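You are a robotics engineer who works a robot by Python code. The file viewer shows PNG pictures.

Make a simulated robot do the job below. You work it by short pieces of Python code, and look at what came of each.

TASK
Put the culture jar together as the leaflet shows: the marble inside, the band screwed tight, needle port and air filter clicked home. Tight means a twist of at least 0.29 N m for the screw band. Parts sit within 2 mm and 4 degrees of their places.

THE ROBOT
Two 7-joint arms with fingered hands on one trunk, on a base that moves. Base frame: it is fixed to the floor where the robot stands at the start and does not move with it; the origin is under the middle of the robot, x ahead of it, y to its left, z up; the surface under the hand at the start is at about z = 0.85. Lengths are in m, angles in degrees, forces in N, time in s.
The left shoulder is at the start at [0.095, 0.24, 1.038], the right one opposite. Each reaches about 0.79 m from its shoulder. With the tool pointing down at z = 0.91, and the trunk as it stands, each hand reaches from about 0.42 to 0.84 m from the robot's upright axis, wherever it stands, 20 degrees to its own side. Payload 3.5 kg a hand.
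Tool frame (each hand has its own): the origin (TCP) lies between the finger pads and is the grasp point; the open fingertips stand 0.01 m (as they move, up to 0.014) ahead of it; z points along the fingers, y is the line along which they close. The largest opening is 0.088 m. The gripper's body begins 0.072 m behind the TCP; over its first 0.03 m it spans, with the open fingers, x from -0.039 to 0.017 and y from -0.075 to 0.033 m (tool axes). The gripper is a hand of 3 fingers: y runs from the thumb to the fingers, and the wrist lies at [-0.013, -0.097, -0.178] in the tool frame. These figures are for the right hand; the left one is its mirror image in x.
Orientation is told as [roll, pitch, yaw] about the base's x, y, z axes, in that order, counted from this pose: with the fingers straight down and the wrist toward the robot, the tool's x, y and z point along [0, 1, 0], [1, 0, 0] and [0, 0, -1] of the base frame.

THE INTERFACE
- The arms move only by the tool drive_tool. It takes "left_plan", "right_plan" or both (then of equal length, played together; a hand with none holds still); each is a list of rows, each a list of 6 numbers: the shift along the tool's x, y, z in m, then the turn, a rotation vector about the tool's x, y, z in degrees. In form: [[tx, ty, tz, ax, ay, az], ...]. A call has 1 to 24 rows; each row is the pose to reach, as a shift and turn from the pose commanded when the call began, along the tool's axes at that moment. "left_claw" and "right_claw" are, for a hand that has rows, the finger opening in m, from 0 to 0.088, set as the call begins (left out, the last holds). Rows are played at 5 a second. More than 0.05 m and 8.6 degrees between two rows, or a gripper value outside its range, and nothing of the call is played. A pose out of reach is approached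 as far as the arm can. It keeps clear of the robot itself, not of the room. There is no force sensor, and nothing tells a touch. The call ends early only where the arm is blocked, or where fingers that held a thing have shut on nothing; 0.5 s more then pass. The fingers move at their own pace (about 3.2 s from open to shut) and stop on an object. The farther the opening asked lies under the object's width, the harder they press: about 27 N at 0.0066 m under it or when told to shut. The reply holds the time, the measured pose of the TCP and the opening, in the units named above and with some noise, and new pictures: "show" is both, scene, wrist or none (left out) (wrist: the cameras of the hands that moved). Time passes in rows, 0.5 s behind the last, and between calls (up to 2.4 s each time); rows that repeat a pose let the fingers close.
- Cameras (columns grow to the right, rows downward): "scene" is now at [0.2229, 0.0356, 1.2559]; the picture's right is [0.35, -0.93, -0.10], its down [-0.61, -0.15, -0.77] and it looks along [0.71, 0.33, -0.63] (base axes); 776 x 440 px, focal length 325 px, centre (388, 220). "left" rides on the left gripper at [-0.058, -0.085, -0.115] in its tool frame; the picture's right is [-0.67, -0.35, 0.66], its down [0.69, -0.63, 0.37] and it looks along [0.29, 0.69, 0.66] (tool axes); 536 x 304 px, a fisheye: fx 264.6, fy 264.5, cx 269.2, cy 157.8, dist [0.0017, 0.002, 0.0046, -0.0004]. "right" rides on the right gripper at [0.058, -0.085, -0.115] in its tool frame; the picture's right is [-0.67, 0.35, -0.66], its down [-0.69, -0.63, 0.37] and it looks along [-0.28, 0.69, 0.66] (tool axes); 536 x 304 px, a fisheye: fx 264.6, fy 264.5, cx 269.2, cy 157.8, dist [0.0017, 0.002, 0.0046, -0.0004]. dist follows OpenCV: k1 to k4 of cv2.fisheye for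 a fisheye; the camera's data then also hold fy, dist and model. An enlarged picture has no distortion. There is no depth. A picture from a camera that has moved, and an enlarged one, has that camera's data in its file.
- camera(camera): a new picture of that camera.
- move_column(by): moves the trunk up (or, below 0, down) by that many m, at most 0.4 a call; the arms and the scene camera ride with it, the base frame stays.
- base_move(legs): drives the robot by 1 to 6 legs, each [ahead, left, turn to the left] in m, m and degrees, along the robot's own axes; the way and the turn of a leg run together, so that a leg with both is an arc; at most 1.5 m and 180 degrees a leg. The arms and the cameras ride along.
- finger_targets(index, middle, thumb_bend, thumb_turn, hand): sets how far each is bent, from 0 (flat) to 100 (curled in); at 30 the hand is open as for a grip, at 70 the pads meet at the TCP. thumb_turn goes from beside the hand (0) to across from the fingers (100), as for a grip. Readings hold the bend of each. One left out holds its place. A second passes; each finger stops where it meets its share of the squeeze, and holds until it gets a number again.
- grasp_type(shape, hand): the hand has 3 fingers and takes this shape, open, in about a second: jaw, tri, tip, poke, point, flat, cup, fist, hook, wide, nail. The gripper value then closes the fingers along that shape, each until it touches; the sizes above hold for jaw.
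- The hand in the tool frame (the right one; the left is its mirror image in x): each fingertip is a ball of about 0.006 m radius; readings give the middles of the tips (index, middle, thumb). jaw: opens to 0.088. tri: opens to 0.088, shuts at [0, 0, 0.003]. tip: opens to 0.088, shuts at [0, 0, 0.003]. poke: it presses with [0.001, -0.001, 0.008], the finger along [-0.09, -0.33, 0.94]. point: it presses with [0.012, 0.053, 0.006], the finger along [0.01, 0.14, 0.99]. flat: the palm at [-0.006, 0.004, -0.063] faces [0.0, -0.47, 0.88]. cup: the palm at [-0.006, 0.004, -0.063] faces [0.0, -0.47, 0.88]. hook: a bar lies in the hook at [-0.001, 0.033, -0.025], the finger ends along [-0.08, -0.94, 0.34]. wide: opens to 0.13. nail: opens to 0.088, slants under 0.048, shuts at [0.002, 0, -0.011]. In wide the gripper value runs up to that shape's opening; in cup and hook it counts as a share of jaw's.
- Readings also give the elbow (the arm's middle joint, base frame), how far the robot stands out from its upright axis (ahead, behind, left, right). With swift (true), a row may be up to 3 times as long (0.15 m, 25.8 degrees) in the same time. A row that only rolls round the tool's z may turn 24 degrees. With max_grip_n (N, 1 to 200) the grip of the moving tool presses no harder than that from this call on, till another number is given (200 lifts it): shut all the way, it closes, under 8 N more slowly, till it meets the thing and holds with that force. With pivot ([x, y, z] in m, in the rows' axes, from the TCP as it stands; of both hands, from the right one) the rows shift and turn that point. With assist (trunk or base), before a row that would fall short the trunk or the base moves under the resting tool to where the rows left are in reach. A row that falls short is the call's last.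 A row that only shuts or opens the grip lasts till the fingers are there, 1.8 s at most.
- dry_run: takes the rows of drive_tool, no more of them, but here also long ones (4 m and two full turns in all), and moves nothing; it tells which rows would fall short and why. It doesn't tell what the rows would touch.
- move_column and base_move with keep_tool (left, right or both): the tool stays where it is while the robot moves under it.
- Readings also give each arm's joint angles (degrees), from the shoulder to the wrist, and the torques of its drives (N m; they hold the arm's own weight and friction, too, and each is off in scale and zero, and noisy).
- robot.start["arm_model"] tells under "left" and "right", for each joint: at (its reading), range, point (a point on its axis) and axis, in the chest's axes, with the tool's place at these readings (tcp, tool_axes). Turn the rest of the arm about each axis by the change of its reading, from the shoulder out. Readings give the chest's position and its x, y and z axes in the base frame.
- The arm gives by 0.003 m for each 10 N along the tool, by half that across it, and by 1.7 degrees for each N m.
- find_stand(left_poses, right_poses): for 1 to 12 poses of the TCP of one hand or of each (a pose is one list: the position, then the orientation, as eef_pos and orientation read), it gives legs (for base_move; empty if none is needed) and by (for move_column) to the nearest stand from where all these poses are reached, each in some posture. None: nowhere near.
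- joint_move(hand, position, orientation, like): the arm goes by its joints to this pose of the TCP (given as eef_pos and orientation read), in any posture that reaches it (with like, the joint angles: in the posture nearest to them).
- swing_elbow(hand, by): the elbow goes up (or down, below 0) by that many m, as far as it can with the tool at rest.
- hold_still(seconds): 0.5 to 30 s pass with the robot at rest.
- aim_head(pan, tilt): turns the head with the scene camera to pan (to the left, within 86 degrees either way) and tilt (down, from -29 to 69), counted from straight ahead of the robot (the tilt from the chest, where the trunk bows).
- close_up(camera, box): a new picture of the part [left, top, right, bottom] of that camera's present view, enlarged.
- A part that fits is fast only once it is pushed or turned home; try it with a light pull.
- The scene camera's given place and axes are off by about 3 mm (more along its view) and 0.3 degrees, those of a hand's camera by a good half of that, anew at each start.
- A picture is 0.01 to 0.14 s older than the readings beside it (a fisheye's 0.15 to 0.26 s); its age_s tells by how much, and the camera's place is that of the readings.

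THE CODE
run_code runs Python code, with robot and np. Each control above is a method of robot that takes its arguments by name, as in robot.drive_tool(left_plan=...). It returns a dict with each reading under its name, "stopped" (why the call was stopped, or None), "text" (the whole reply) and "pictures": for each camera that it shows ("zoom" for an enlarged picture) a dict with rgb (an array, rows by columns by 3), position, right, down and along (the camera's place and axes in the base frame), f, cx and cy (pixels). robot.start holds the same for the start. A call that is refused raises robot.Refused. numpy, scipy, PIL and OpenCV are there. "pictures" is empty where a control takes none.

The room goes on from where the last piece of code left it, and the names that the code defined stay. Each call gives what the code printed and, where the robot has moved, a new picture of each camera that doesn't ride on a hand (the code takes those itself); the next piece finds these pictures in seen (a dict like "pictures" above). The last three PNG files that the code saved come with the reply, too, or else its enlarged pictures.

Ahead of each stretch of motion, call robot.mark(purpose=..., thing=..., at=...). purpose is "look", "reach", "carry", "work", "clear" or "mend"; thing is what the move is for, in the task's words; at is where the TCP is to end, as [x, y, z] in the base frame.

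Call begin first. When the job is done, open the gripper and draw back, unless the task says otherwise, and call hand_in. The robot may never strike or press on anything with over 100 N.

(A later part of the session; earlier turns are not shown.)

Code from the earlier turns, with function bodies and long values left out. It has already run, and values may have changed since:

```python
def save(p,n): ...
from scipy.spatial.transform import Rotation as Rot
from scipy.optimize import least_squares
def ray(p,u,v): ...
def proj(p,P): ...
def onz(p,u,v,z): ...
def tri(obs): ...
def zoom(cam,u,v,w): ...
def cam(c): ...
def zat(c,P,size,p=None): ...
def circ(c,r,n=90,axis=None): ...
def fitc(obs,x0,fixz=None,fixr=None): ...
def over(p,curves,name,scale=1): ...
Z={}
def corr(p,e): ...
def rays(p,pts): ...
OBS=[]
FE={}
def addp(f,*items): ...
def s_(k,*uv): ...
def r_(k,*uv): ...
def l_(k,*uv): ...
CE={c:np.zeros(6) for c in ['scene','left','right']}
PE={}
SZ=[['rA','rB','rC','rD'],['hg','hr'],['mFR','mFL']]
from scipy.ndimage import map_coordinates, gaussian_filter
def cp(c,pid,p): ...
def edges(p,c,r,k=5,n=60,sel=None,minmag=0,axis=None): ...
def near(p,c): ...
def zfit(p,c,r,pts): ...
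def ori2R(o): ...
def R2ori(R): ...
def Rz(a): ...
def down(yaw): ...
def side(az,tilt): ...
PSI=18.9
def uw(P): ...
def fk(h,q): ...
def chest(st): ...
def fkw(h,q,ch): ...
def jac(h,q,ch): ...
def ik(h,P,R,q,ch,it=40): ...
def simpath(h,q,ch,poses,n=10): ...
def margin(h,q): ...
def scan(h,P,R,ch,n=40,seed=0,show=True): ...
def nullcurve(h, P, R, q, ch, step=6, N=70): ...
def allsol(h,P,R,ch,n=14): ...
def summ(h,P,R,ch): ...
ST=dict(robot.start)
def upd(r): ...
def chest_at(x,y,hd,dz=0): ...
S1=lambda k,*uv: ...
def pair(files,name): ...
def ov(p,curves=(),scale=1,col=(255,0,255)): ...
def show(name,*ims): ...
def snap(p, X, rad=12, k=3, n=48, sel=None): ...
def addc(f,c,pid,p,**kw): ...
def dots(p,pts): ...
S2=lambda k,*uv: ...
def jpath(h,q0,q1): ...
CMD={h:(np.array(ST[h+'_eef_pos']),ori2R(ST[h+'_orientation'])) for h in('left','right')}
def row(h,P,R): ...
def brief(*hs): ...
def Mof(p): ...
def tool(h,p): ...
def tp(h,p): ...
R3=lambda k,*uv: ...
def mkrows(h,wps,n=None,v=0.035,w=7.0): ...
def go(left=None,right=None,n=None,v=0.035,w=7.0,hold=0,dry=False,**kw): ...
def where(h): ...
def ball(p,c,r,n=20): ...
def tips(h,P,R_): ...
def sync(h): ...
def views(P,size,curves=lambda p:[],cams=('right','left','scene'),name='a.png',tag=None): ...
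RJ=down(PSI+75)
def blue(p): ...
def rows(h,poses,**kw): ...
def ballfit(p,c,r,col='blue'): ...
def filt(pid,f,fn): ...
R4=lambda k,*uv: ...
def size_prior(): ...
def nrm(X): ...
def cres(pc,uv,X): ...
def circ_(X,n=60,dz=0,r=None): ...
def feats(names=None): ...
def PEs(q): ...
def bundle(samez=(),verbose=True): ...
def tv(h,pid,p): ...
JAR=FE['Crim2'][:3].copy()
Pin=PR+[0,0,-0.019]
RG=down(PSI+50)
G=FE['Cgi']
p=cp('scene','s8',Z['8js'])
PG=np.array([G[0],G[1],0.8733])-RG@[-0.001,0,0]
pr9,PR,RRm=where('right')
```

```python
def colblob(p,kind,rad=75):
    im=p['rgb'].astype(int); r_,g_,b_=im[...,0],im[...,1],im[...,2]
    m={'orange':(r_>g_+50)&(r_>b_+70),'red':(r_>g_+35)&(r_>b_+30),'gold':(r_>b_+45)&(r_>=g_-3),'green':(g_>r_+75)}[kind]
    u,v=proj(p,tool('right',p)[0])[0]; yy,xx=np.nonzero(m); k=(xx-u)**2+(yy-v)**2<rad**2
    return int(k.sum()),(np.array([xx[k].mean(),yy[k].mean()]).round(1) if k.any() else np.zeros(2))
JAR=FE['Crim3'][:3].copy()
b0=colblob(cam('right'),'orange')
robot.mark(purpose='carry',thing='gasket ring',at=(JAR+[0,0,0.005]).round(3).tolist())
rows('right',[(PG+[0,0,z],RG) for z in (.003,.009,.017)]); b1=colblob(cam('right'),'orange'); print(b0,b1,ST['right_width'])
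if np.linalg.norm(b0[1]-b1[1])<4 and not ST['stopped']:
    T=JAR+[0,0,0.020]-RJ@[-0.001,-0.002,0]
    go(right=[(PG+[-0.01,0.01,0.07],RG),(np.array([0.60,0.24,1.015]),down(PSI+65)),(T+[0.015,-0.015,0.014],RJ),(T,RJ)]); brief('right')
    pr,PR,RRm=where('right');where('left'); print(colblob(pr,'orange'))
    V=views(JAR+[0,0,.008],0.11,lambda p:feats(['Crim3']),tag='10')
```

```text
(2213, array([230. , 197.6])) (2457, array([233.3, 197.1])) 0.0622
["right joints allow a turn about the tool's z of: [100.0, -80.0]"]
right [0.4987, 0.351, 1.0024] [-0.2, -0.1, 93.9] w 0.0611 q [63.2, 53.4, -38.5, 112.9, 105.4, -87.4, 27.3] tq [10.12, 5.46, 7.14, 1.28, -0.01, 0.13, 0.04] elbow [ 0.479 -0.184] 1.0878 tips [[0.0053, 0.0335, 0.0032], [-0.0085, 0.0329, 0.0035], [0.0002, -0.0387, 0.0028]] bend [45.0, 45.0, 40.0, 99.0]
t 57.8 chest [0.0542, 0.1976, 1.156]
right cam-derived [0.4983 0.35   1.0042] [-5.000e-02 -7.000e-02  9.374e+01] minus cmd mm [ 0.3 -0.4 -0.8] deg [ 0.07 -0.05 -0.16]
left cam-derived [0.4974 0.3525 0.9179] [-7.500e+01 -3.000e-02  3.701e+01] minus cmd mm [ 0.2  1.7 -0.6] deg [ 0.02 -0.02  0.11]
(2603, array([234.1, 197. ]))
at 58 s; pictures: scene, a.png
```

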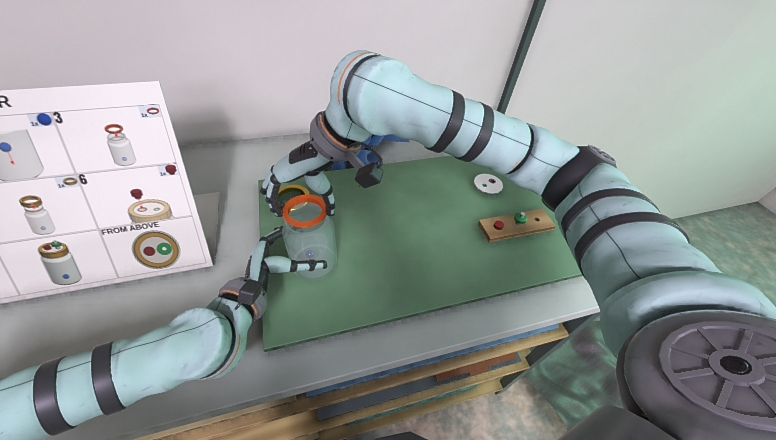

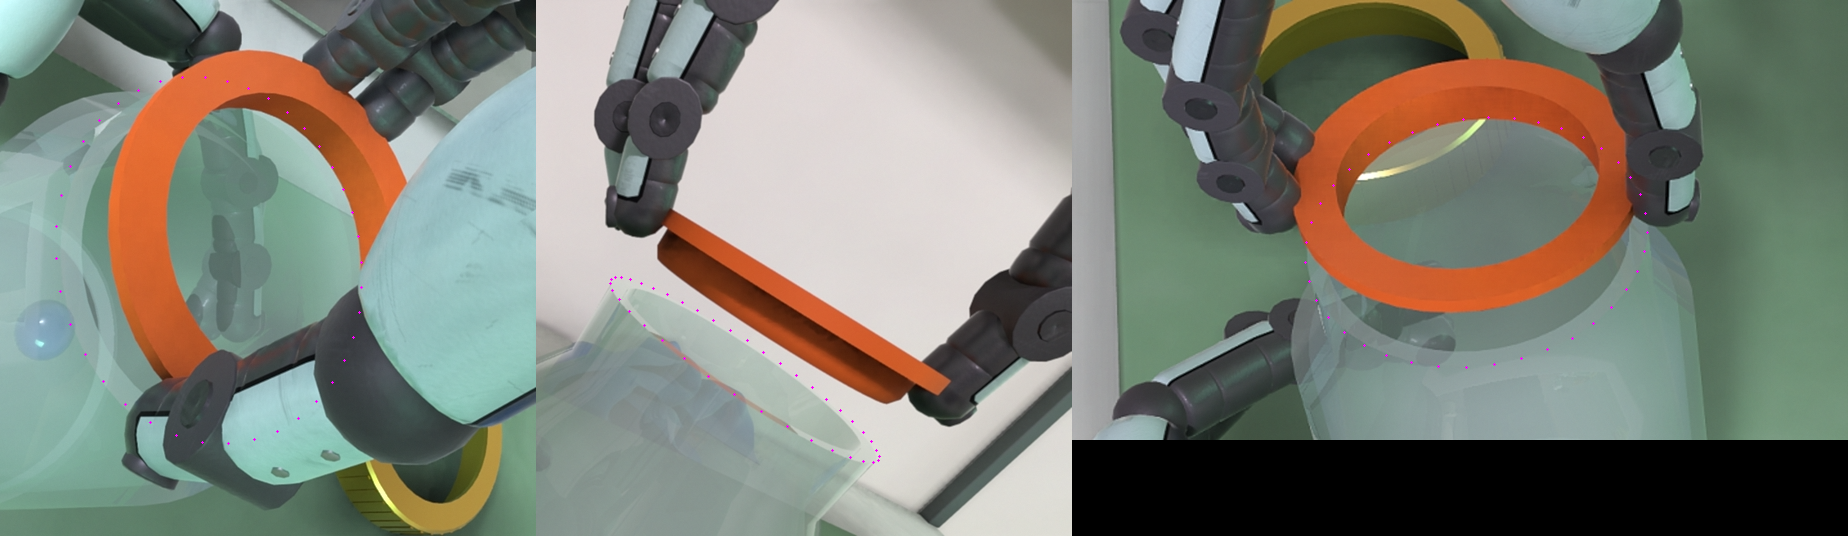

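```python
def bc(B,dz,r):  # body (x,y,z,nx,ny) -> circle
    X=np.array([B[0],B[1],B[2],r,B[3],B[4]]); X[:3]+=dz*nrm(X); return X
def refine(p,pts,X,k=3):
    # move hand-picked points to the strongest edge along the normal of the predicted curve
    uv=proj(p,circ_(X,360)); t=np.roll(uv,-1,0)-np.roll(uv,1,0); im=gaussian_filter(p['rgb'].astype(float),(0.8,0.8,0)); s=np.arange(-k,k+.01,.25); out=[]
    for q0 in np.array(pts,float):
        i=np.linalg.norm(uv-q0,axis=1).argmin(); tt=t[i]/np.linalg.norm(t[i]); n=np.array([tt[1],-tt[0]]); q=q0+np.outer(s,n); prof=0
        for o in(-2,-1,0,1,2):
            qq=q+o*tt; prof=prof+np.array([map_coordinates(im[...,c],[qq[:,1],qq[:,0]],order=1) for c in range(3)]).T
        g=np.linalg.norm(gaussian_filter(np.gradient(prof,axis=0),(2,0)),axis=1); j=g.argmax()
        out.append(q[j] if 0<j<len(s)-1 else q0)
    return np.array(out)
def local(V,bodies,obs,priors={},ref=True,sig=dict(right=.001,left=.0008,scene=.0004)):
    cams=list(V); names=list(bodies)
    def un(x): return {c:corr(V[c],x[6*i:6*i+6]) for i,c in enumerate(cams)},{n:x[6*len(cams)+5*i:6*len(cams)+5*i+5] for i,n in enumerate(names)}
    def res(x,rep=False):
        C,B=un(x); o=[x[6*i:6*i+6]/np.array([sig[c]]*3+[.001]*3) for i,c in enumerate(cams)]
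        for n,(m,s) in priors.items(): o.append((B[n]-m)/np.array(s))
        for c,n,(dz,r),pts in obs:
            e=cres(C[c],pts,bc(B[n],dz,r))*V[c]['f']; o.append(e*min(1,np.sqrt(8/len(e))))
            if rep: print('  ',c,n,dz,r,'rms px %.1f'%np.sqrt((e**2).mean()),'mean %.1f'%e.mean())
        return np.concatenate(o)
    x=np.r_[np.zeros(6*len(cams)),np.concatenate([bodies[n] for n in names])]
    x=least_squares(res,x,x_scale=.001,loss='soft_l1').x
    if ref:
        C,B=un(x); obs=[(c,n,cr,refine(C[c],pts,bc(B[n],*cr))) for c,n,cr,pts in obs]
        x=least_squares(res,x,x_scale=.001,loss='soft_l1').x
    res(x,True); C,B=un(x)
    for i,c in enumerate(cams): print(c,'cam shift mm',((C[c]['position']-V[c]['position'])*1000).round(1))
    for n in names: print(n,B[n][:3].round(4),'tilt deg',np.degrees(B[n][3:]).round(2))
    return C,B
RO,RI=.0324,.0287
obs=[('right','g',(0,.0243),[(167,215),(176,145),(205,103),(245,92),(290,107),(335,145),(375,205),(175,280),(200,335)]),
('right','g',(0,.0323),[(190,66),(245,50),(295,61),(400,170),(122,230),(135,310)]),
('right','g',(-.003,.0323),[(109,225),(117,295),(148,360),(118,155)]),
('scene','g',(0,.0243),[(265,195),(290,135),(350,97),(410,86),(480,103),(527,170),(500,228),(440,262),(380,269),(300,248)]),
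('scene','g',(0,.0323),[(260,113),(330,73),(410,59),(490,73),(540,110)]),
('scene','g',(-.003,.0323),[(240,255),(300,299),(380,312),(470,296),(535,250)]),
('left','g',(0,.0323),[(140,211),(200,246),(280,294),(360,346),(413,380)]),
('left','g',(-.003,.0323),[(135,227),(200,268),(280,317),(360,366),(405,395)]),
('left','j',(0,RO),[(73,286),(95,314),(127,341),(170,377),(225,412),(275,440),(318,459),(340,463)]),
('left','j',(0,RI),[(97,290),(130,301),(180,326),(230,358),(280,396),(315,431),(322,447),(280,434),(230,407),(130,335)]),
('scene','j',(0,RI),[(275,300),(320,340),(390,352),(470,335),(530,292),(552,250)]),
('scene','j',(0,RO),[(236,280),(250,310),(574,240),(565,275)]),
('right','j',(0,RI),[(77,230),(83,190),(82,290)]),
('right','j',(0,RO),[(57,235),(66,180),(90,130),(120,103),(64,300)])]
C,B=local(V,dict(g=[*(JAR+[0,0,.018]),0,0],j=[*JAR,0,0]),obs)
def gcur(b): return [circ_(bc(b,*a)) for a in[(0,.0243),(0,.0323),(-.003,.0323),(-.009,.027)]]
def jcur(b): return [circ_(bc(b,*a)) for a in[(0,RO),(0,RI)]]
show('a.png',*[ov(C[c],gcur(B['g'])+jcur(B['j'])) for c in C])
```

```text
right g 0 0.0243 rms px 6.8 mean -2.2
   right g 0 0.0323 rms px 2.7 mean -0.4
   right g -0.003 0.0323 rms px 1.5 mean -1.0
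   scene g 0 0.0243 rms px 1.8 mean 0.9
   scene g 0 0.0323 rms px 2.7 mean -0.9
   scene g -0.003 0.0323 rms px 0.4 mean 0.4
   left g 0 0.0323 rms px 0.7 mean 0.2
   left g -0.003 0.0323 rms px 0.7 mean -0.1
   left j 0 0.0324 rms px 1.4 mean 0.7
   left j 0 0.0287 rms px 1.5 mean -1.0
   scene j 0 0.0287 rms px 2.1 mean -1.4
   scene j 0 0.0324 rms px 1.6 mean 0.3
   right j 0 0.0287 rms px 2.2 mean 2.1
   right j 0 0.0324 rms px 1.0 mean -0.0
right cam shift mm [-0.6 -0.7  0.9]
left cam shift mm [ 0.7 -0.1 -0.6]
scene cam shift mm [-0.   0.1  0. ]
g [0.4998 0.3485 1.0018] tilt deg [1.75 0.68]
j [0.499  0.3486 0.9842] tilt deg [ 0.38 -0.07]
at 58 s; pictures: a.png
```

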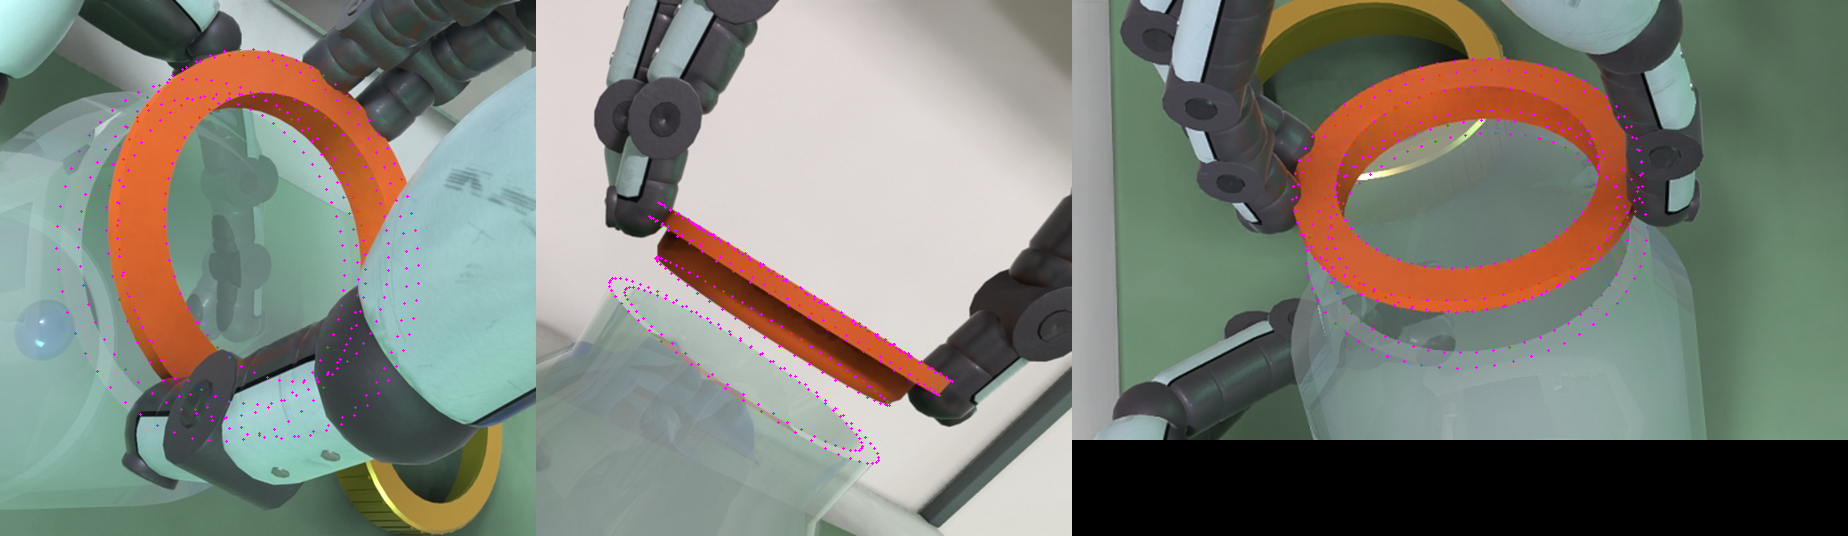

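```python
def bn(B): n=np.array([B[3],B[4],1.]); return n/np.linalg.norm(n)
def place(Bf,Bt,dz,base=None):
    P0,R_=base or CMD['right']; a,b=bn(Bf),bn(Bt); ax=np.cross(a,b); Rr=Rot.from_rotvec(ax).as_matrix()
    return np.array(Bt[:3])+dz*b+Rr@(P0-np.array(Bf[:3])), Rr@R_
BJ=B['j'].copy()
T1=place(B['g'],BJ,0.012); T2=place(B['g'],BJ,0.0035)
robot.mark(purpose='carry',thing='gasket ring',at=T2[0].round(3).tolist())
go(right=[T1,T2],n=6); brief('right'); where('right')
V=views(JAR+[0,0,.003],0.10,lambda p:jcur(BJ),tag='11')
```

```text
["right joints allow a turn about the tool's z of: [100.0, -90.0]"]
right [0.499, 0.351, 0.9898] [-1.5, -0.3, 93.9] w 0.061 q [60.2, 52.2, -37.7, 113.8, 101.6, -87.0, 26.6] tq [8.98, 4.69, 6.69, 1.31, -0.12, 0.17, 0.02] elbow [ 0.473 -0.182] 1.0754 tips [[0.0053, 0.0335, 0.0032], [-0.0085, 0.0329, 0.0035], [0.0002, -0.0387, 0.0028]] bend [45.0, 45.0, 40.0, 99.0]
t 59.5 chest [0.053, 0.1974, 1.1575]
right cam-derived [0.4982 0.3512 0.9896] [-1.46 -0.38 93.89] minus cmd mm [ 1.   0.6 -1.2] deg [-0.27 -0.06 -0.01]
at 60 s; pictures: scene, a.png
```

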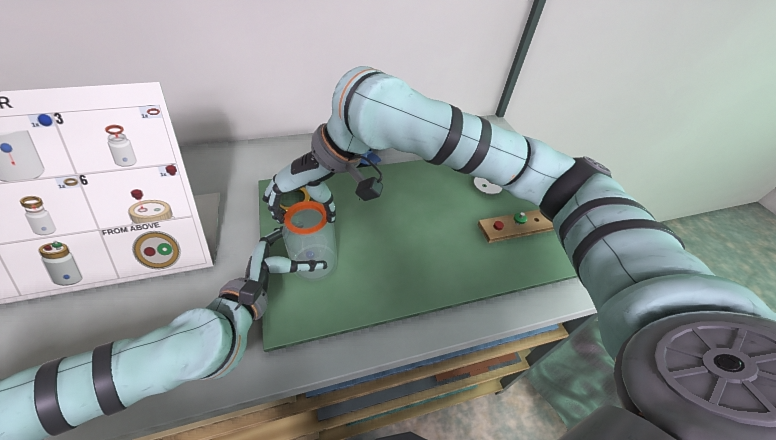

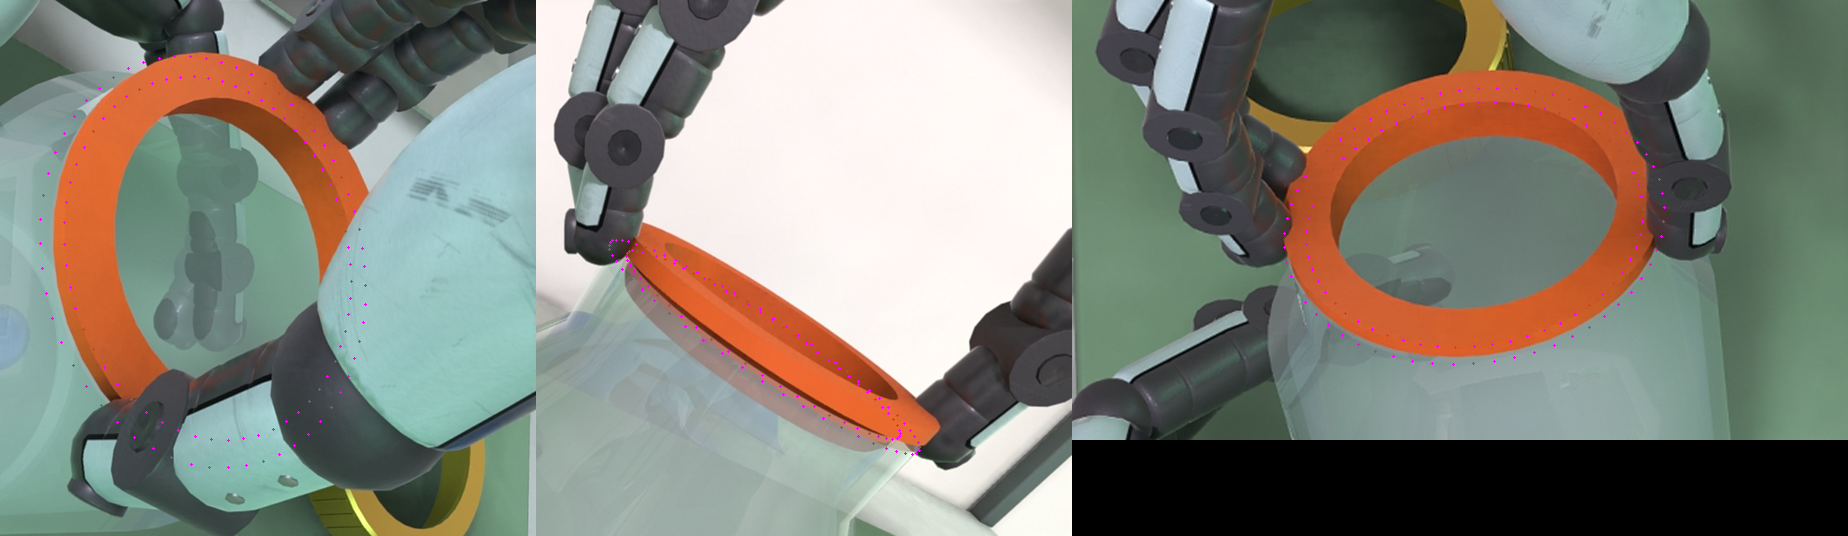

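```python
robot.mark(purpose='clear',thing='gasket ring',at=(T2[0]+[0,0,.03]).round(3).tolist())
rows('right',[CMD['right']],right_claw=0.076)
LD=FE['Clid'][:3].copy(); RD=down(42)
PD=np.array([LD[0],LD[1],0.8730])-RD@[-0.001,-0.001,0]
robot.mark(purpose='reach',thing='lid',at=PD.round(3).tolist())
go(right=[(T2[0]+[0,0,0.025],RJ),(T2[0]+[0.05,-0.07,0.035],down(85)),(PD+[-0.02,0.03,0.07],down(48)),(PD+[0,0,0.02],RD)]); brief('right','left')
pr,PR,RRm=where('right');where('left')
V=views(LD+[0,0,.005],0.12,lambda p:[ball(p,t,.006) for t in tips('right',PR,RRm)]+feats(['Clid','hg','hr']),tag='12')
V=views(JAR,0.09,lambda p:jcur(BJ),cams=('left','scene'),name='b.png',tag='12j')
```

```text
["right joints allow a turn about the tool's z of: [120.0, -70.0]"]
right [0.7492, 0.0038, 0.8934] [0.1, 0.0, 41.9] w 0.0778 q [20.1, 76.7, -11.0, 81.4, 102.1, -61.6, 2.8] tq [5.34, 13.59, 7.62, 1.95, 0.0, 0.2, 0.1] elbow [ 0.337 -0.322] 1.0847 tips [[0.0049, 0.0438, 0.0043], [-0.0092, 0.044, 0.0046], [0.0, -0.0447, 0.0023]] bend [35.0, 35.0, 35.0, 98.0]
left [0.4987, 0.3523, 0.9179] [-75.1, 0.0, 37.0] w 0.079 q [64.3, 36.4, -83.1, 107.8, 141.4, 47.2, -16.5] tq [11.36, 2.02, 5.38, 2.53, -0.43, -0.12, -0.05] elbow [0.342 0.57 ] 1.0282 tips [[-0.0049, 0.0451, 0.0036], [0.0087, 0.0444, 0.0042], [0.0002, -0.0447, 0.0029]] bend [34.0, 36.0, 33.0, 98.0]
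t 65.0 chest [0.0527, 0.1976, 1.1556]
right cam-derived [0.7483 0.0036 0.8929] [ 0.13  0.   41.99] minus cmd mm [ 1.3 -0.5 -0.1] deg [ 0.09  0.09 -0.01]
left cam-derived [0.4974 0.3524 0.9179] [-7.497e+01 -2.000e-02  3.703e+01] minus cmd mm [ 0.1  1.6 -0.6] deg [0.03 0.   0.13]
at 65 s; pictures: scene, a.png, b.png
```

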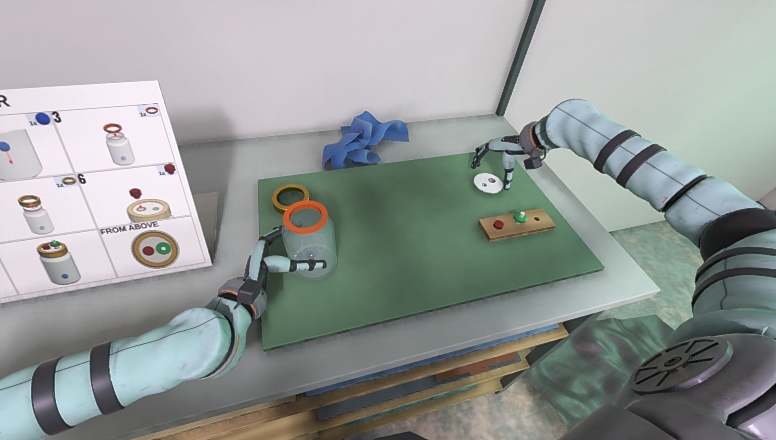

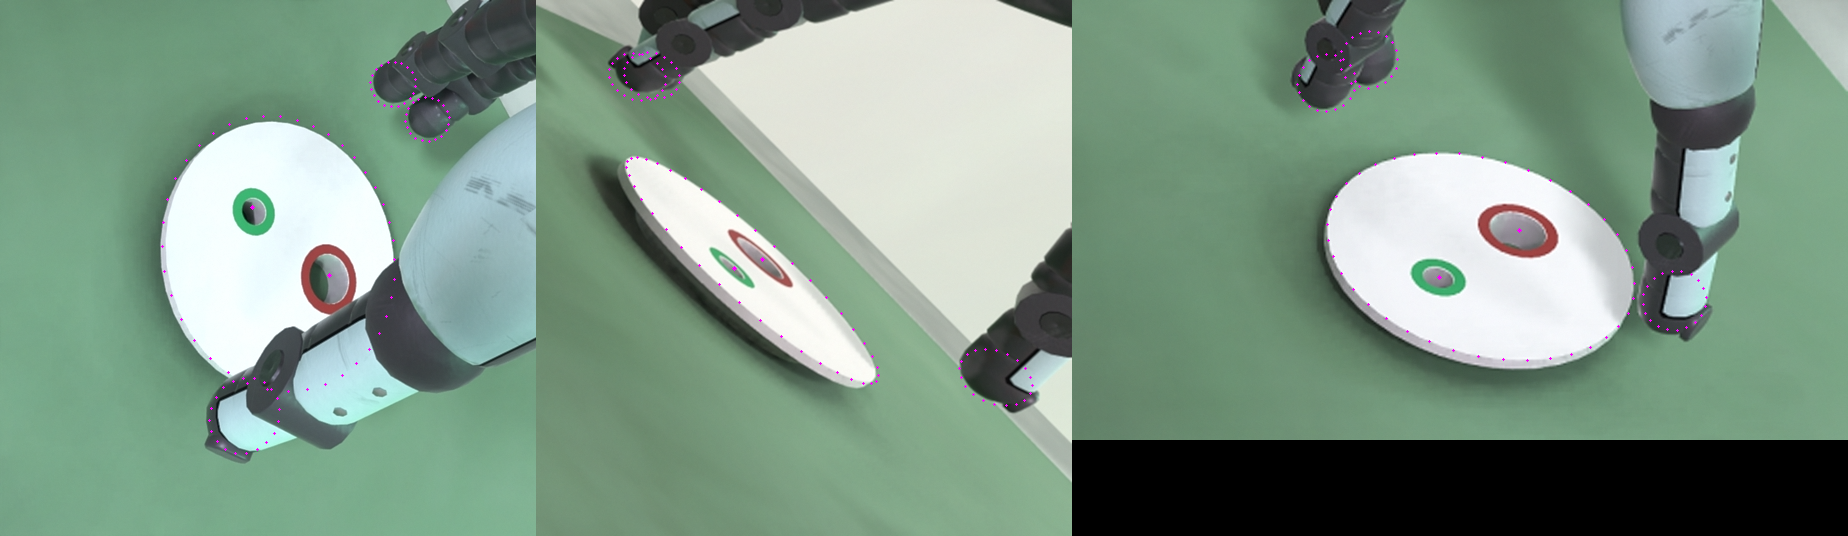

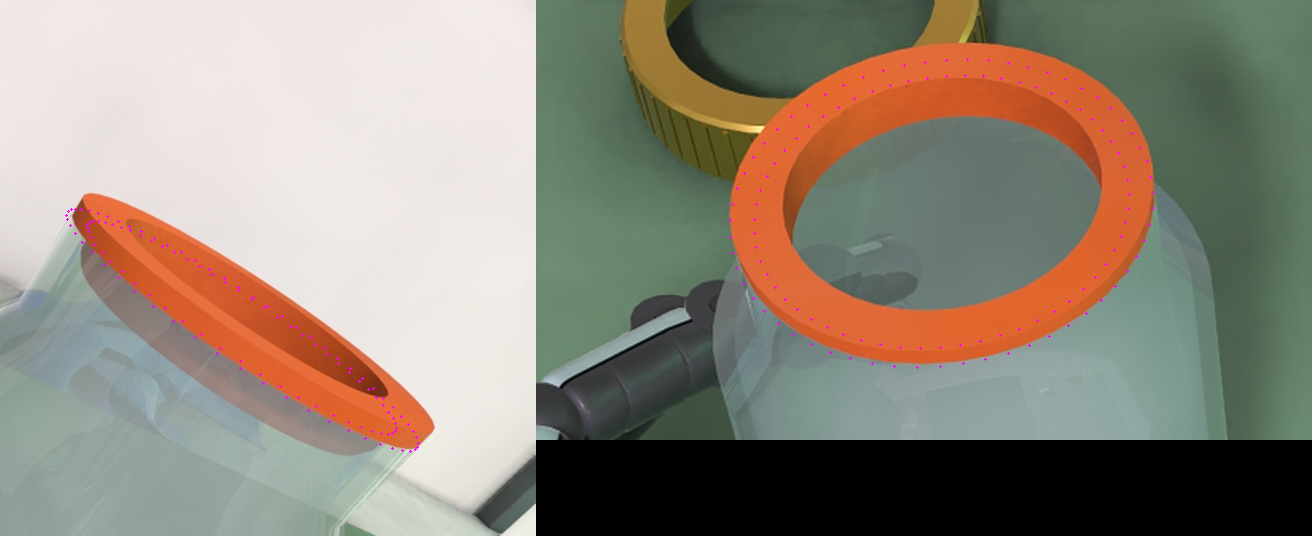

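```python
addc('Clid','right','r12',Z['12r'],rad=8,sel=lambda P,uv:uv[1]<230 and uv[0]>215)
addp('hg',('right','r12',Z['12r'],(253.5,211.5)),('scene','s12',Z['12s'],(366,277)),('left','l12',Z['12l'],(196.5,267.5)))
addp('hr',('right','r12',Z['12r'],(328.5,279)),('scene','s12',Z['12s'],(446,230.5)),('left','l12',Z['12l'],(224.5,258.5)))
FE['Cg2']=np.array([*(BJ[:3]+[0,0,.003]),.0243,BJ[3],BJ[4]])
addc('Cg2','scene','s12',Z['12js'],rad=8);addc('Cg2','left','l12',Z['12jl'],rad=8);addc('Cbi','scene','s12',Z['12js'],rad=6,sel=lambda P,uv:uv[0]<240 or uv[1]<35)
OBS[:]=[o for o in OBS if o[3]!='Crim3']
bundle(SZ,verbose=False); print(CE['right'][:3]*1000,CE['left'][:3]*1000,PE['r12'][:3]*1000,PE['l12'][:3]*1000,FE['Clid'],FE['hg'],FE['Cg2'],FE['Cbi'])
PR,RRm=tv('right','r12',Z['12r']); print(PR,PR-CMD['right'][0]); CMD['right']=(PR.copy(),RD)
LD=FE['Clid'][:3].copy()
PD=np.array([LD[0],LD[1],FE['hg'][2]+0.0012])-RD@[-0.001,-0.001,0]; print(PD)
go(right=[(PD,RD)],n=4)
rows('right',[(PD,RD)],right_claw=0.0,max_grip_n=5); brief('right')
where('right')
V=views(LD,0.11,lambda p:[ball(p,t,.006) for t in tips('right',PD,RD)]+feats(['Clid']),tag='13')
```

```text
Clid r12 16 (0, 6)
Cg2 s12 48 (3, -4)
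Cg2 l12 37 (4, -1)
Cbi s12 15 (0, 1)
  big ('l3', 'Crim') 2.0
[ 2.49538476 -1.06343232  3.14093473] [-0.27961151 -0.26958947 -3.14732395] [ 0.14984481 -1.02526976 -0.80885686] [-0.02834472 -0.08777648 -0.17841062] [0.74722125 0.00240231 0.87126628 0.032431  ] [0.73834151 0.01260572 0.87163253] [ 4.99913671e-01  3.48281322e-01  9.87624082e-01  2.43778742e-02
 -5.57585963e-04  5.82181871e-05] [0.64108157 0.42453546 0.8806358  0.02780098]
[0.74786072 0.00436877 0.89389017] [0.00088243 0.00018081 0.00089017]
[0.74729526 0.00381459 0.87283253]
["right joints allow a turn about the tool's z of: [120.0, -60.0]"]
right [0.7485, 0.0033, 0.8719] [0.0, -0.1, 41.9] w 0.0614 q [19.4, 74.6, -11.6, 80.3, 100.2, -59.6, 1.0] tq [5.76, 12.65, 7.05, 1.57, 0.02, 0.09, 0.03] elbow [ 0.336 -0.315] 1.0738 tips [[0.0051, 0.0362, 0.0036], [-0.0087, 0.0356, 0.0033], [0.0, -0.0363, 0.0026]] bend [42.0, 42.0, 43.0, 99.0]
t 67.7 chest [0.0525, 0.1977, 1.1556]
right cam-derived [0.7477 0.0029 0.8731] [1.60e-01 2.00e-02 4.19e+01] minus cmd mm [ 0.4 -0.9  0.3] deg [ 0.11  0.12 -0.1 ]
at 68 s; pictures: scene, a.png
```

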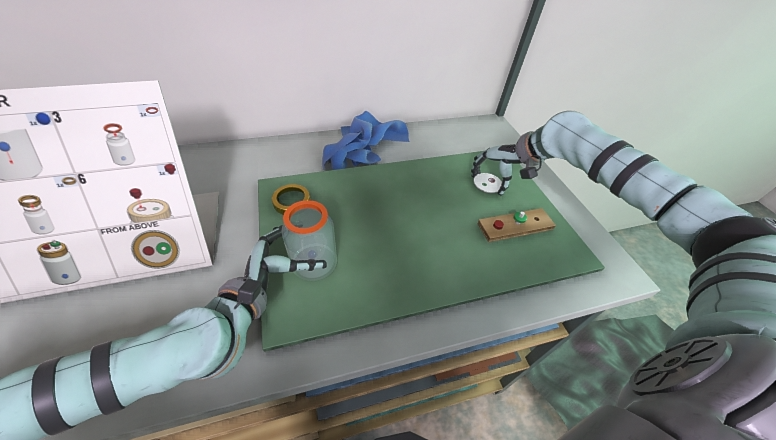

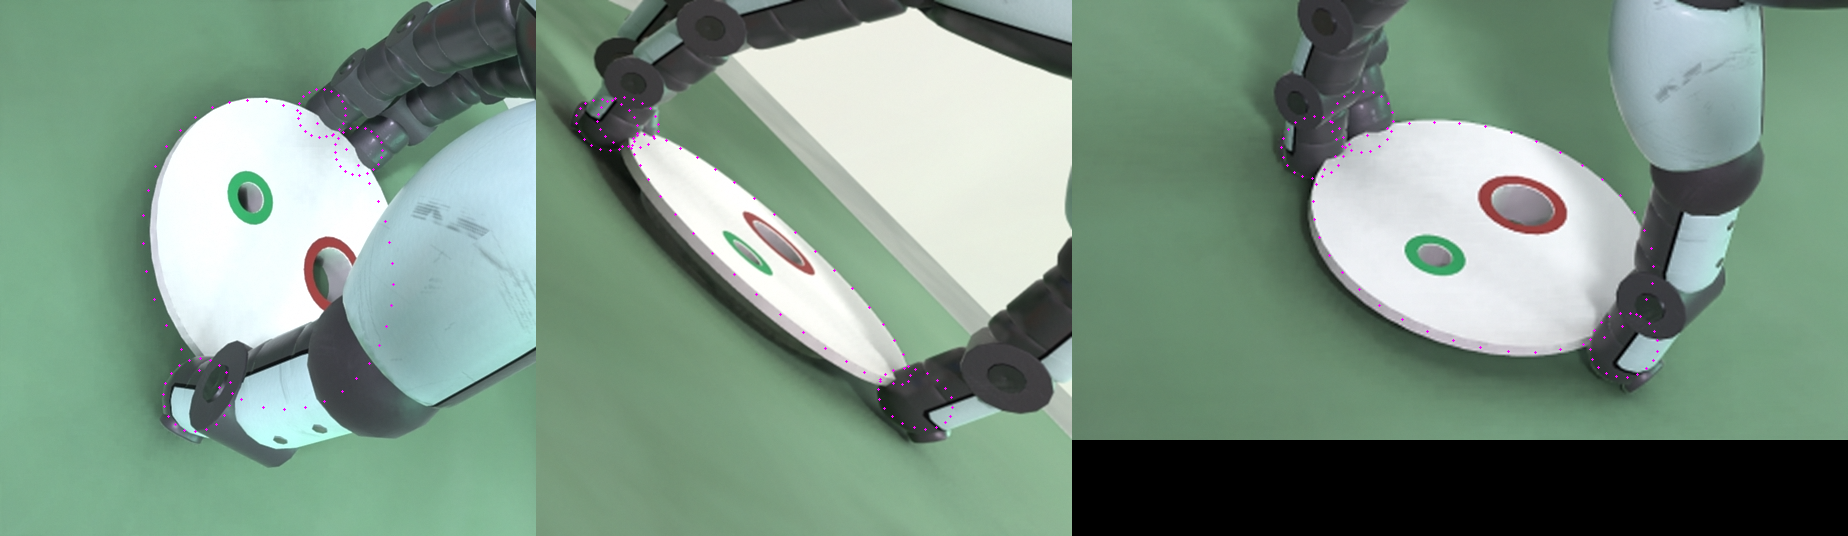

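```python
GT=FE['Cg2'][:3].copy()
b0=colblob(cam('right'),'red')
robot.mark(purpose='carry',thing='lid',at=(GT+[0,0,0.005]).round(3).tolist())
rows('right',[(PD+[0,0,z],RD) for z in (.003,.009,.017)]); b1=colblob(cam('right'),'red'); print(b0,b1,ST['right_width'])
if np.linalg.norm(b0[1]-b1[1])<5 and not ST['stopped']:
    T=GT+[0,0,0.018]-RJ@[-0.002,-0.000,0]
    go(right=[(PD+[-0.01,0.01,0.07],RD),(np.array([0.61,0.20,1.015]),down(72)),(T+[0.015,-0.02,0.014],down(91)),(T,RJ)]); brief('right')
    pr,PR,RRm=where('right');where('left'); print(colblob(pr,'red'))
    V=views(GT+[0,0,.008],0.11,lambda p:[],tag='14')
```

```text
(105, array([262.9, 219.1])) (97, array([262.7, 220. ])) 0.0606
["right joints allow a turn about the tool's z of: [100.0, -80.0]"]
right [0.4954, 0.3492, 1.0036] [-0.1, 0.3, 93.8] w 0.0598 q [63.0, 53.5, -38.3, 113.6, 105.4, -88.0, 28.3] tq [9.34, 5.61, 7.43, 1.8, 0.02, 0.23, 0.01] elbow [ 0.479 -0.183] 1.0868 tips [[0.004, 0.0362, 0.0031], [-0.0098, 0.0359, 0.0025], [-0.0007, -0.037, 0.0024]] bend [42.0, 43.0, 43.0, 100.0]
t 73.0 chest [0.0531, 0.1975, 1.1562]
right cam-derived [0.4951 0.3487 1.0037] [-1.000e-02  4.200e-01  9.377e+01] minus cmd mm [-2.9  0.5 -1.9] deg [-0.42 -0.04 -0.13]
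left cam-derived [0.4975 0.3524 0.918 ] [-7.500e+01  5.000e-02  3.704e+01] minus cmd mm [ 0.2  1.6 -0.4] deg [-0.03  0.04  0.14]
(868, array([210.3, 222.1]))
at 73 s; pictures: scene, a.png
```

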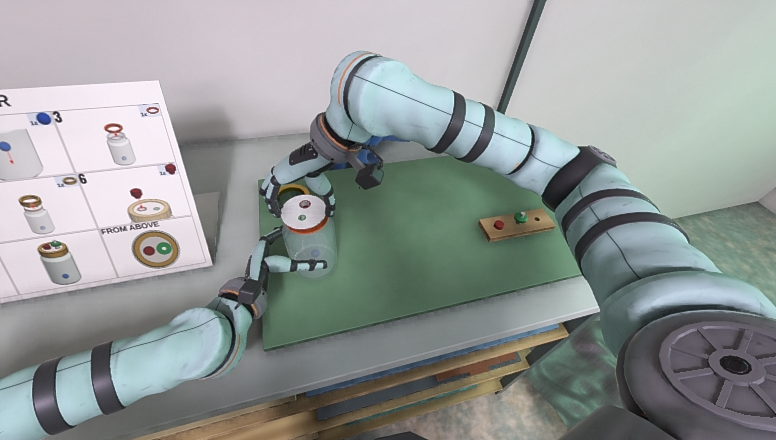

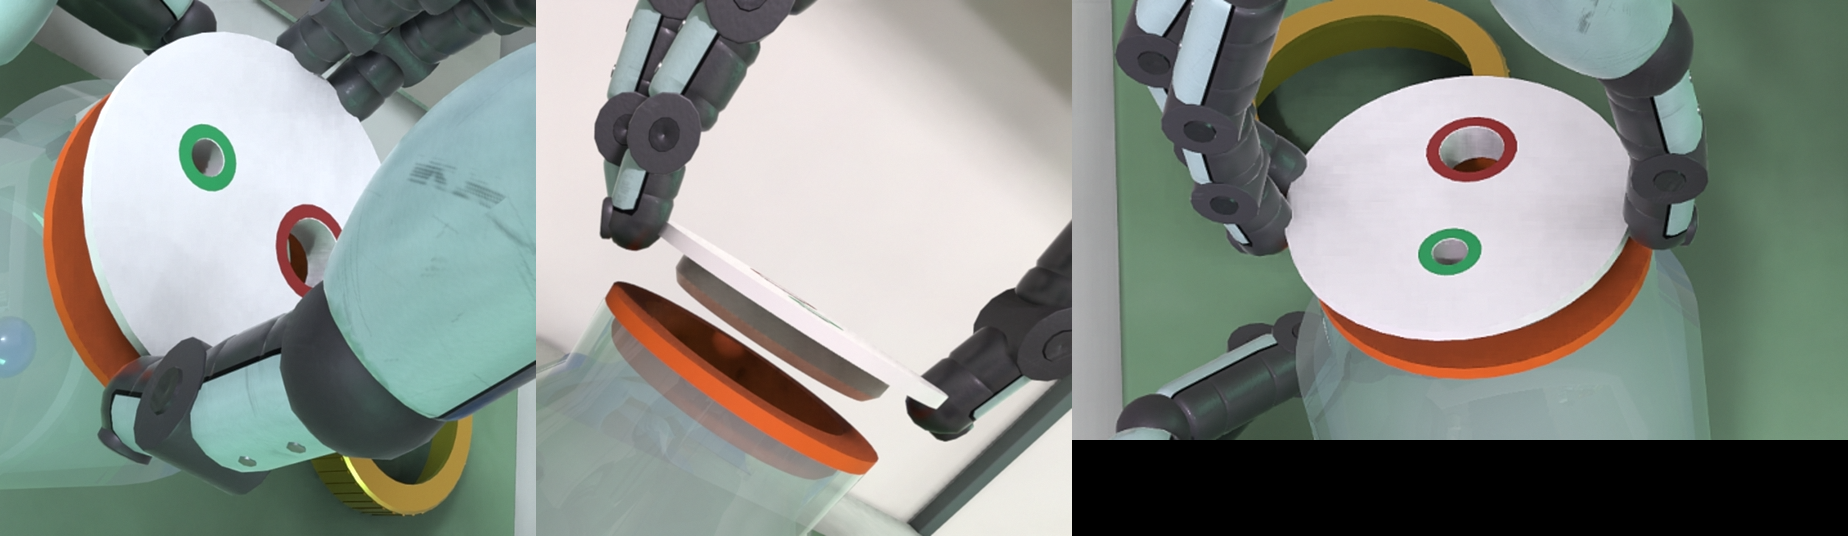

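```python
def bc(B,dz,r,off=0):
    X=np.array([B[0],B[1],B[2],r,B[3],B[4]]); N=nrm(X); X[:3]+=dz*N
    if off:
        e=np.array([np.cos(B[5]),np.sin(B[5]),0]); e-=N*(e@N); X[:3]+=off*e/np.linalg.norm(e)
    return X
def local(V,bodies,obs,priors={},ref=True,sig=dict(right=.001,left=.0008,scene=.0004),quiet=False):
    cams=list(V); names=list(bodies); b0={n:np.r_[bodies[n],np.zeros(6-len(bodies[n]))] for n in names}
    def un(x): return {c:corr(V[c],x[6*i:6*i+6]) for i,c in enumerate(cams)},{n:x[6*len(cams)+6*i:6*len(cams)+6*i+6] for i,n in enumerate(names)}
    def res(x,rep=False):
        C,B=un(x); o=[x[6*i:6*i+6]/np.array([sig[c]]*3+[.001]*3) for i,c in enumerate(cams)]
        for n in names: o.append((B[n]-b0[n])/np.array(priors.get(n,[.05,.05,.05,.3,.3,3])))
        for c,n,cr,pts in obs:
            e=cres(C[c],pts,bc(B[n],*cr))*V[c]['f']; o.append(e*min(1,np.sqrt(8/len(e))))
            if rep: print('  ',c,n,cr,len(e),'rms px %.1f'%np.sqrt((e**2).mean()),'mean %.1f'%e.mean())
        return np.concatenate(o)
    x=np.r_[np.zeros(6*len(cams)),np.concatenate([b0[n] for n in names])]
    x=least_squares(res,x,x_scale=.001,loss='soft_l1').x
    if ref:
        C,B=un(x); obs=[(c,n,cr,refine(C[c],pts,bc(B[n],*cr))) for c,n,cr,pts in obs]
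        x=least_squares(res,x,x_scale=.001,loss='soft_l1').x
    res(x,not quiet); C,B=un(x)
    for i,c in enumerate(cams): print(c,'cam shift mm',((C[c]['position']-V[c]['position'])*1000).round(1))
    for n in names: print(n,B[n][:3].round(4),'tilt,yaw deg',np.degrees(B[n][3:]).round(2))
    return C,B
HG=(0,.006,-.0135);HR=(0,.009,.0125)
obs=[('right','l',(0,.0324),[(160,53),(200,36),(240,32),(275,39),(365,135),(378,162)]),
('right','l',(-.003,.0324),[(83,200),(90,260),(108,315),(130,350),(90,140)]),
('right','l',HG,[(179,153),(203,124),(236,162),(212,191)]),
('right','l',HR,[(276,243),(305,204),(335,222),(292,284)]),
('scene','l',(0,.0324),[(260,127),(330,88),(410,75),(490,88),(535,120)]),
('scene','l',(-.003,.0324),[(225,270),(260,309),(310,332),(380,340),(460,325),(520,290)]),
('scene','l',HG,[(347,254),(381,228),(409,248),(375,275)]),
('scene','l',HR,[(355,152),(403,117),(445,146),(396,182)]),
('left','l',(-.003,.0324),[(160,262),(220,298),(280,335),(340,373)]),
('left','l',(-.009,.0225),[(175,312),(220,341),(270,372),(310,393)]),
('left','g',(0,.0323),[(82,282),(120,290),(170,314),(230,351),(290,395),(330,434),(342,457)]),
('left','g',(-.003,.0323),[(71,302),(100,337),(150,379),(210,420),(270,455),(320,474)]),
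('scene','g',(-.003,.0323),[(255,315),(310,363),(390,379),(470,366),(540,325),(573,275)]),
('right','g',(-.003,.0323),[(44,235),(52,175),(80,120),(50,290),(75,350),(100,382)])]
C,B=local(V,dict(l=[*(GT+[-.002,0,.016]),0,0,0.05],g=[*GT,0,0]),obs)
def lcur(b): return [circ_(bc(b,*a),40) for a in[(0,.0324),(-.003,.0324),(-.009,.0225),(-.007,.0235),HG,HR]]
show('a.png',*[ov(C[c],gcur(B['g'])[:3]+lcur(B['l'])) for c in C])
```

```text
right l (0, 0.0324) 6 rms px 2.5 mean -0.4
   right l (-0.003, 0.0324) 5 rms px 1.1 mean 0.4
   right l (0, 0.006, -0.0135) 4 rms px 1.7 mean -1.5
   right l (0, 0.009, 0.0125) 4 rms px 3.7 mean -2.7
   scene l (0, 0.0324) 5 rms px 1.5 mean 0.5
   scene l (-0.003, 0.0324) 6 rms px 1.2 mean 0.9
   scene l (0, 0.006, -0.0135) 4 rms px 1.5 mean -1.2
   scene l (0, 0.009, 0.0125) 4 rms px 2.4 mean -1.9
   left l (-0.003, 0.0324) 4 rms px 1.6 mean -0.8
   left l (-0.009, 0.0225) 4 rms px 0.3 mean 0.1
   left g (0, 0.0323) 7 rms px 1.1 mean -0.4
   left g (-0.003, 0.0323) 6 rms px 0.8 mean 0.4
   scene g (-0.003, 0.0323) 6 rms px 1.8 mean -1.3
   right g (-0.003, 0.0323) 6 rms px 4.4 mean 1.6
right cam shift mm [-0.6 -0.2  0.2]
left cam shift mm [ 0.1  0.1 -0.5]
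scene cam shift mm [ 0.1 -0.   0.1]
l [0.4963 0.3491 1.0035] tilt,yaw deg [0.04 0.4  3.7 ]
g [0.4996 0.3482 0.9878] tilt,yaw deg [-1.21  0.7   0.  ]
at 73 s; pictures: a.png
```

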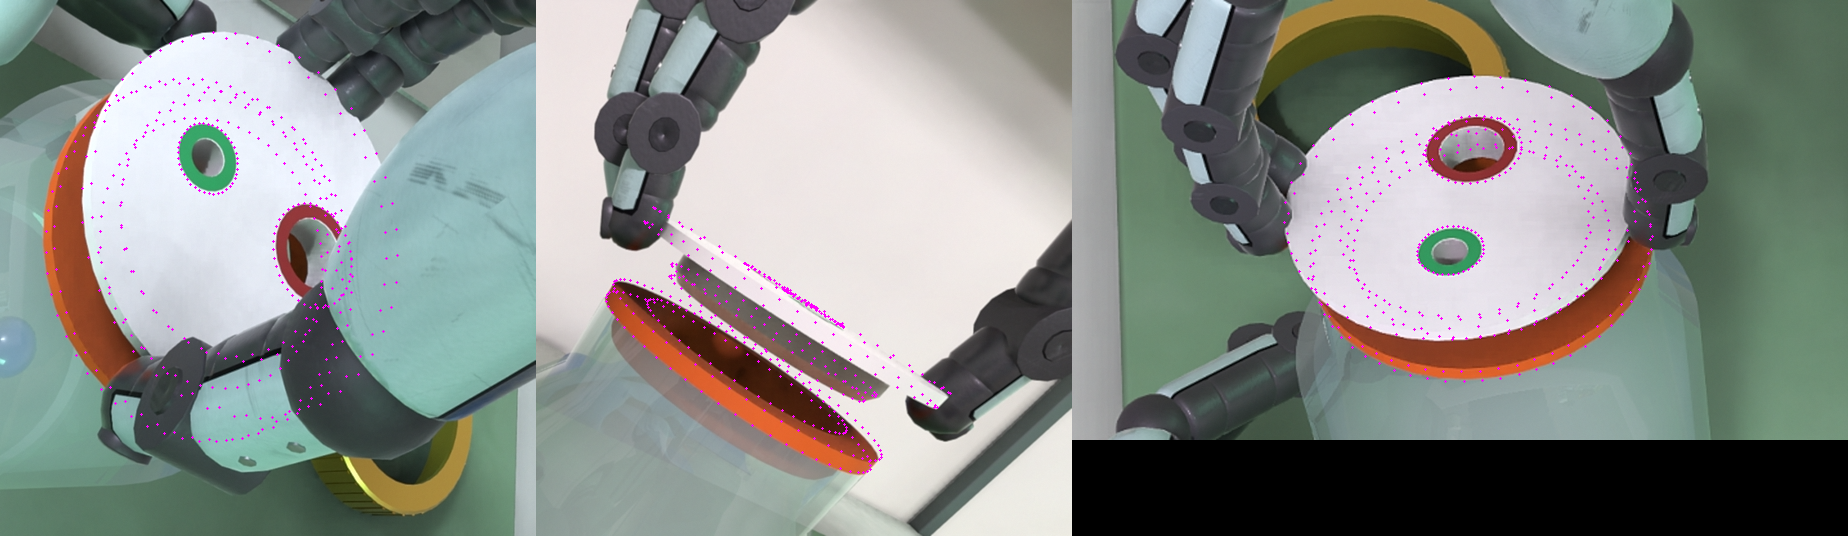

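```python
where('right')
V=views(GT+[0,0,.008],0.11,lambda p:[],tag='14')
HG=(0,.0058,-.0135);HR=(0,.0086,.0125)
o2=[]
for c,n,cr,pts in obs:
    if len(cr)==3: cr=HG if cr[2]<0 else HR
    if c=='right' and n=='g': pts=[q for q in pts if q[1]>160]
    o2.append((c,n,cr,pts))
C,B=local(V,dict(l=B['l'],g=[*GT,0,0]),o2,priors=dict(g=[.0005,.0005,.0005,.004,.004,1]))
zl=zat('left',GT+[0,0,.008],0.075); zl=dict(zl,**{k:C['left'][k] for k in('position','right','down','along')})
show('a.png',ov(zl,gcur(B['g'])[:3]+lcur(B['l'])[:3]+[circ_(bc(B['l'],-.003,.0235),40)],2))
```

```text
right cam-derived [0.4951 0.3487 1.0037] [-1.000e-02  4.200e-01  9.377e+01] minus cmd mm [-2.9  0.5 -1.9] deg [-0.42 -0.04 -0.13]
   right l (0, 0.0324) 6 rms px 2.7 mean -0.8
   right l (-0.003, 0.0324) 5 rms px 1.5 mean 0.7
   right l (0, 0.0058, -0.0135) 4 rms px 0.6 mean -0.4
   right l (0, 0.0086, 0.0125) 4 rms px 2.0 mean -1.2
   scene l (0, 0.0324) 5 rms px 1.5 mean 0.4
   scene l (-0.003, 0.0324) 6 rms px 1.1 mean 0.5
   scene l (0, 0.0058, -0.0135) 4 rms px 0.8 mean -0.3
   scene l (0, 0.0086, 0.0125) 4 rms px 0.5 mean -0.3
   left l (-0.003, 0.0324) 4 rms px 1.5 mean -0.7
   left l (-0.009, 0.0225) 4 rms px 0.3 mean 0.2
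   left g (0, 0.0323) 7 rms px 1.5 mean 0.0
   left g (-0.003, 0.0323) 6 rms px 0.5 mean 0.3
   scene g (-0.003, 0.0323) 6 rms px 0.8 mean -0.6
   right g (-0.003, 0.0323) 5 rms px 4.0 mean 1.1
right cam shift mm [-0.8 -0.3  0.4]
left cam shift mm [ 0.5  0.1 -0.6]
scene cam shift mm [0.  0.  0.1]
l [0.4961 0.3493 1.0036] tilt,yaw deg [-0.09  0.42  4.19]
g [0.4999 0.3483 0.9876] tilt,yaw deg [-1.    0.27  0.  ]
at 73 s; pictures: a.png
```

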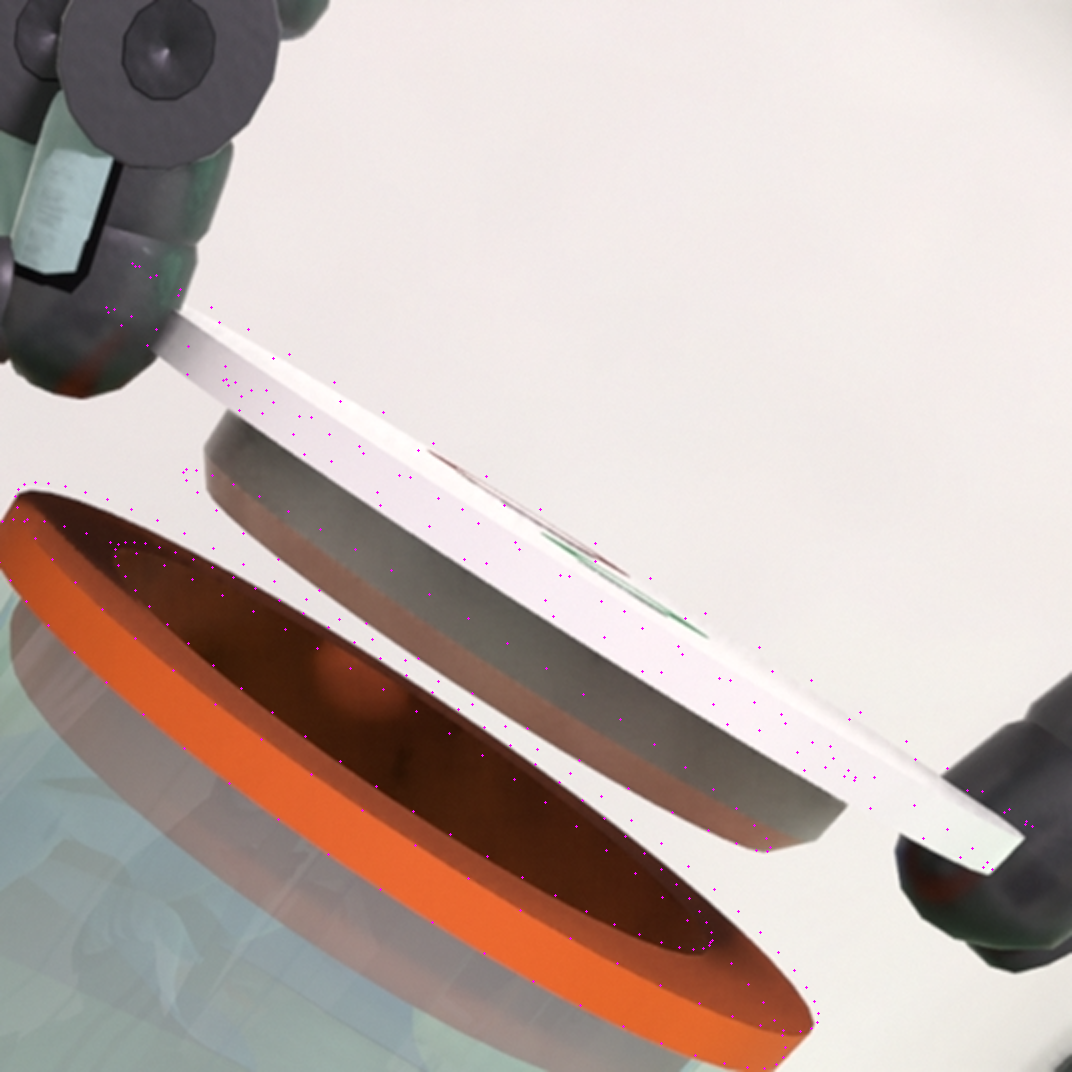

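```python
Bl=B['l'].copy(); Bl[1]=0.3490; Bl[3]=np.radians(0.3)
BG=np.array([*GT,0.002,0,0])
T1=place(Bl,BG,0.011); T2=place(Bl,BG,0.0035)
robot.mark(purpose='carry',thing='lid',at=T2[0].round(3).tolist())
go(right=[T1,T2],n=6); brief('right'); where('right')
V=views(GT+[0,0,.003],0.10,lambda p:[],tag='15')
```

```text
["right joints allow a turn about the tool's z of: [100.0, -80.0]"]
right [0.5017, 0.3482, 0.9914] [-0.5, -0.2, 93.8] w 0.0586 q [60.9, 53.3, -37.9, 113.1, 103.6, -86.5, 25.9] tq [8.21, 4.85, 5.75, 1.37, -0.05, -0.02, -0.02] elbow [ 0.479 -0.183] 1.0765 tips [[0.004, 0.0362, 0.0031], [-0.0098, 0.0359, 0.0025], [-0.0005, -0.0362, 0.0018]] bend [42.0, 43.0, 44.0, 99.0]
t 74.4 chest [0.0528, 0.1972, 1.1563]
right cam-derived [0.5005 0.3461 0.9924] [-0.36 -0.2  93.83] minus cmd mm [-1.3 -1.3 -0.8] deg [-0.2  -0.16 -0.07]
at 74 s; pictures: scene, a.png
```

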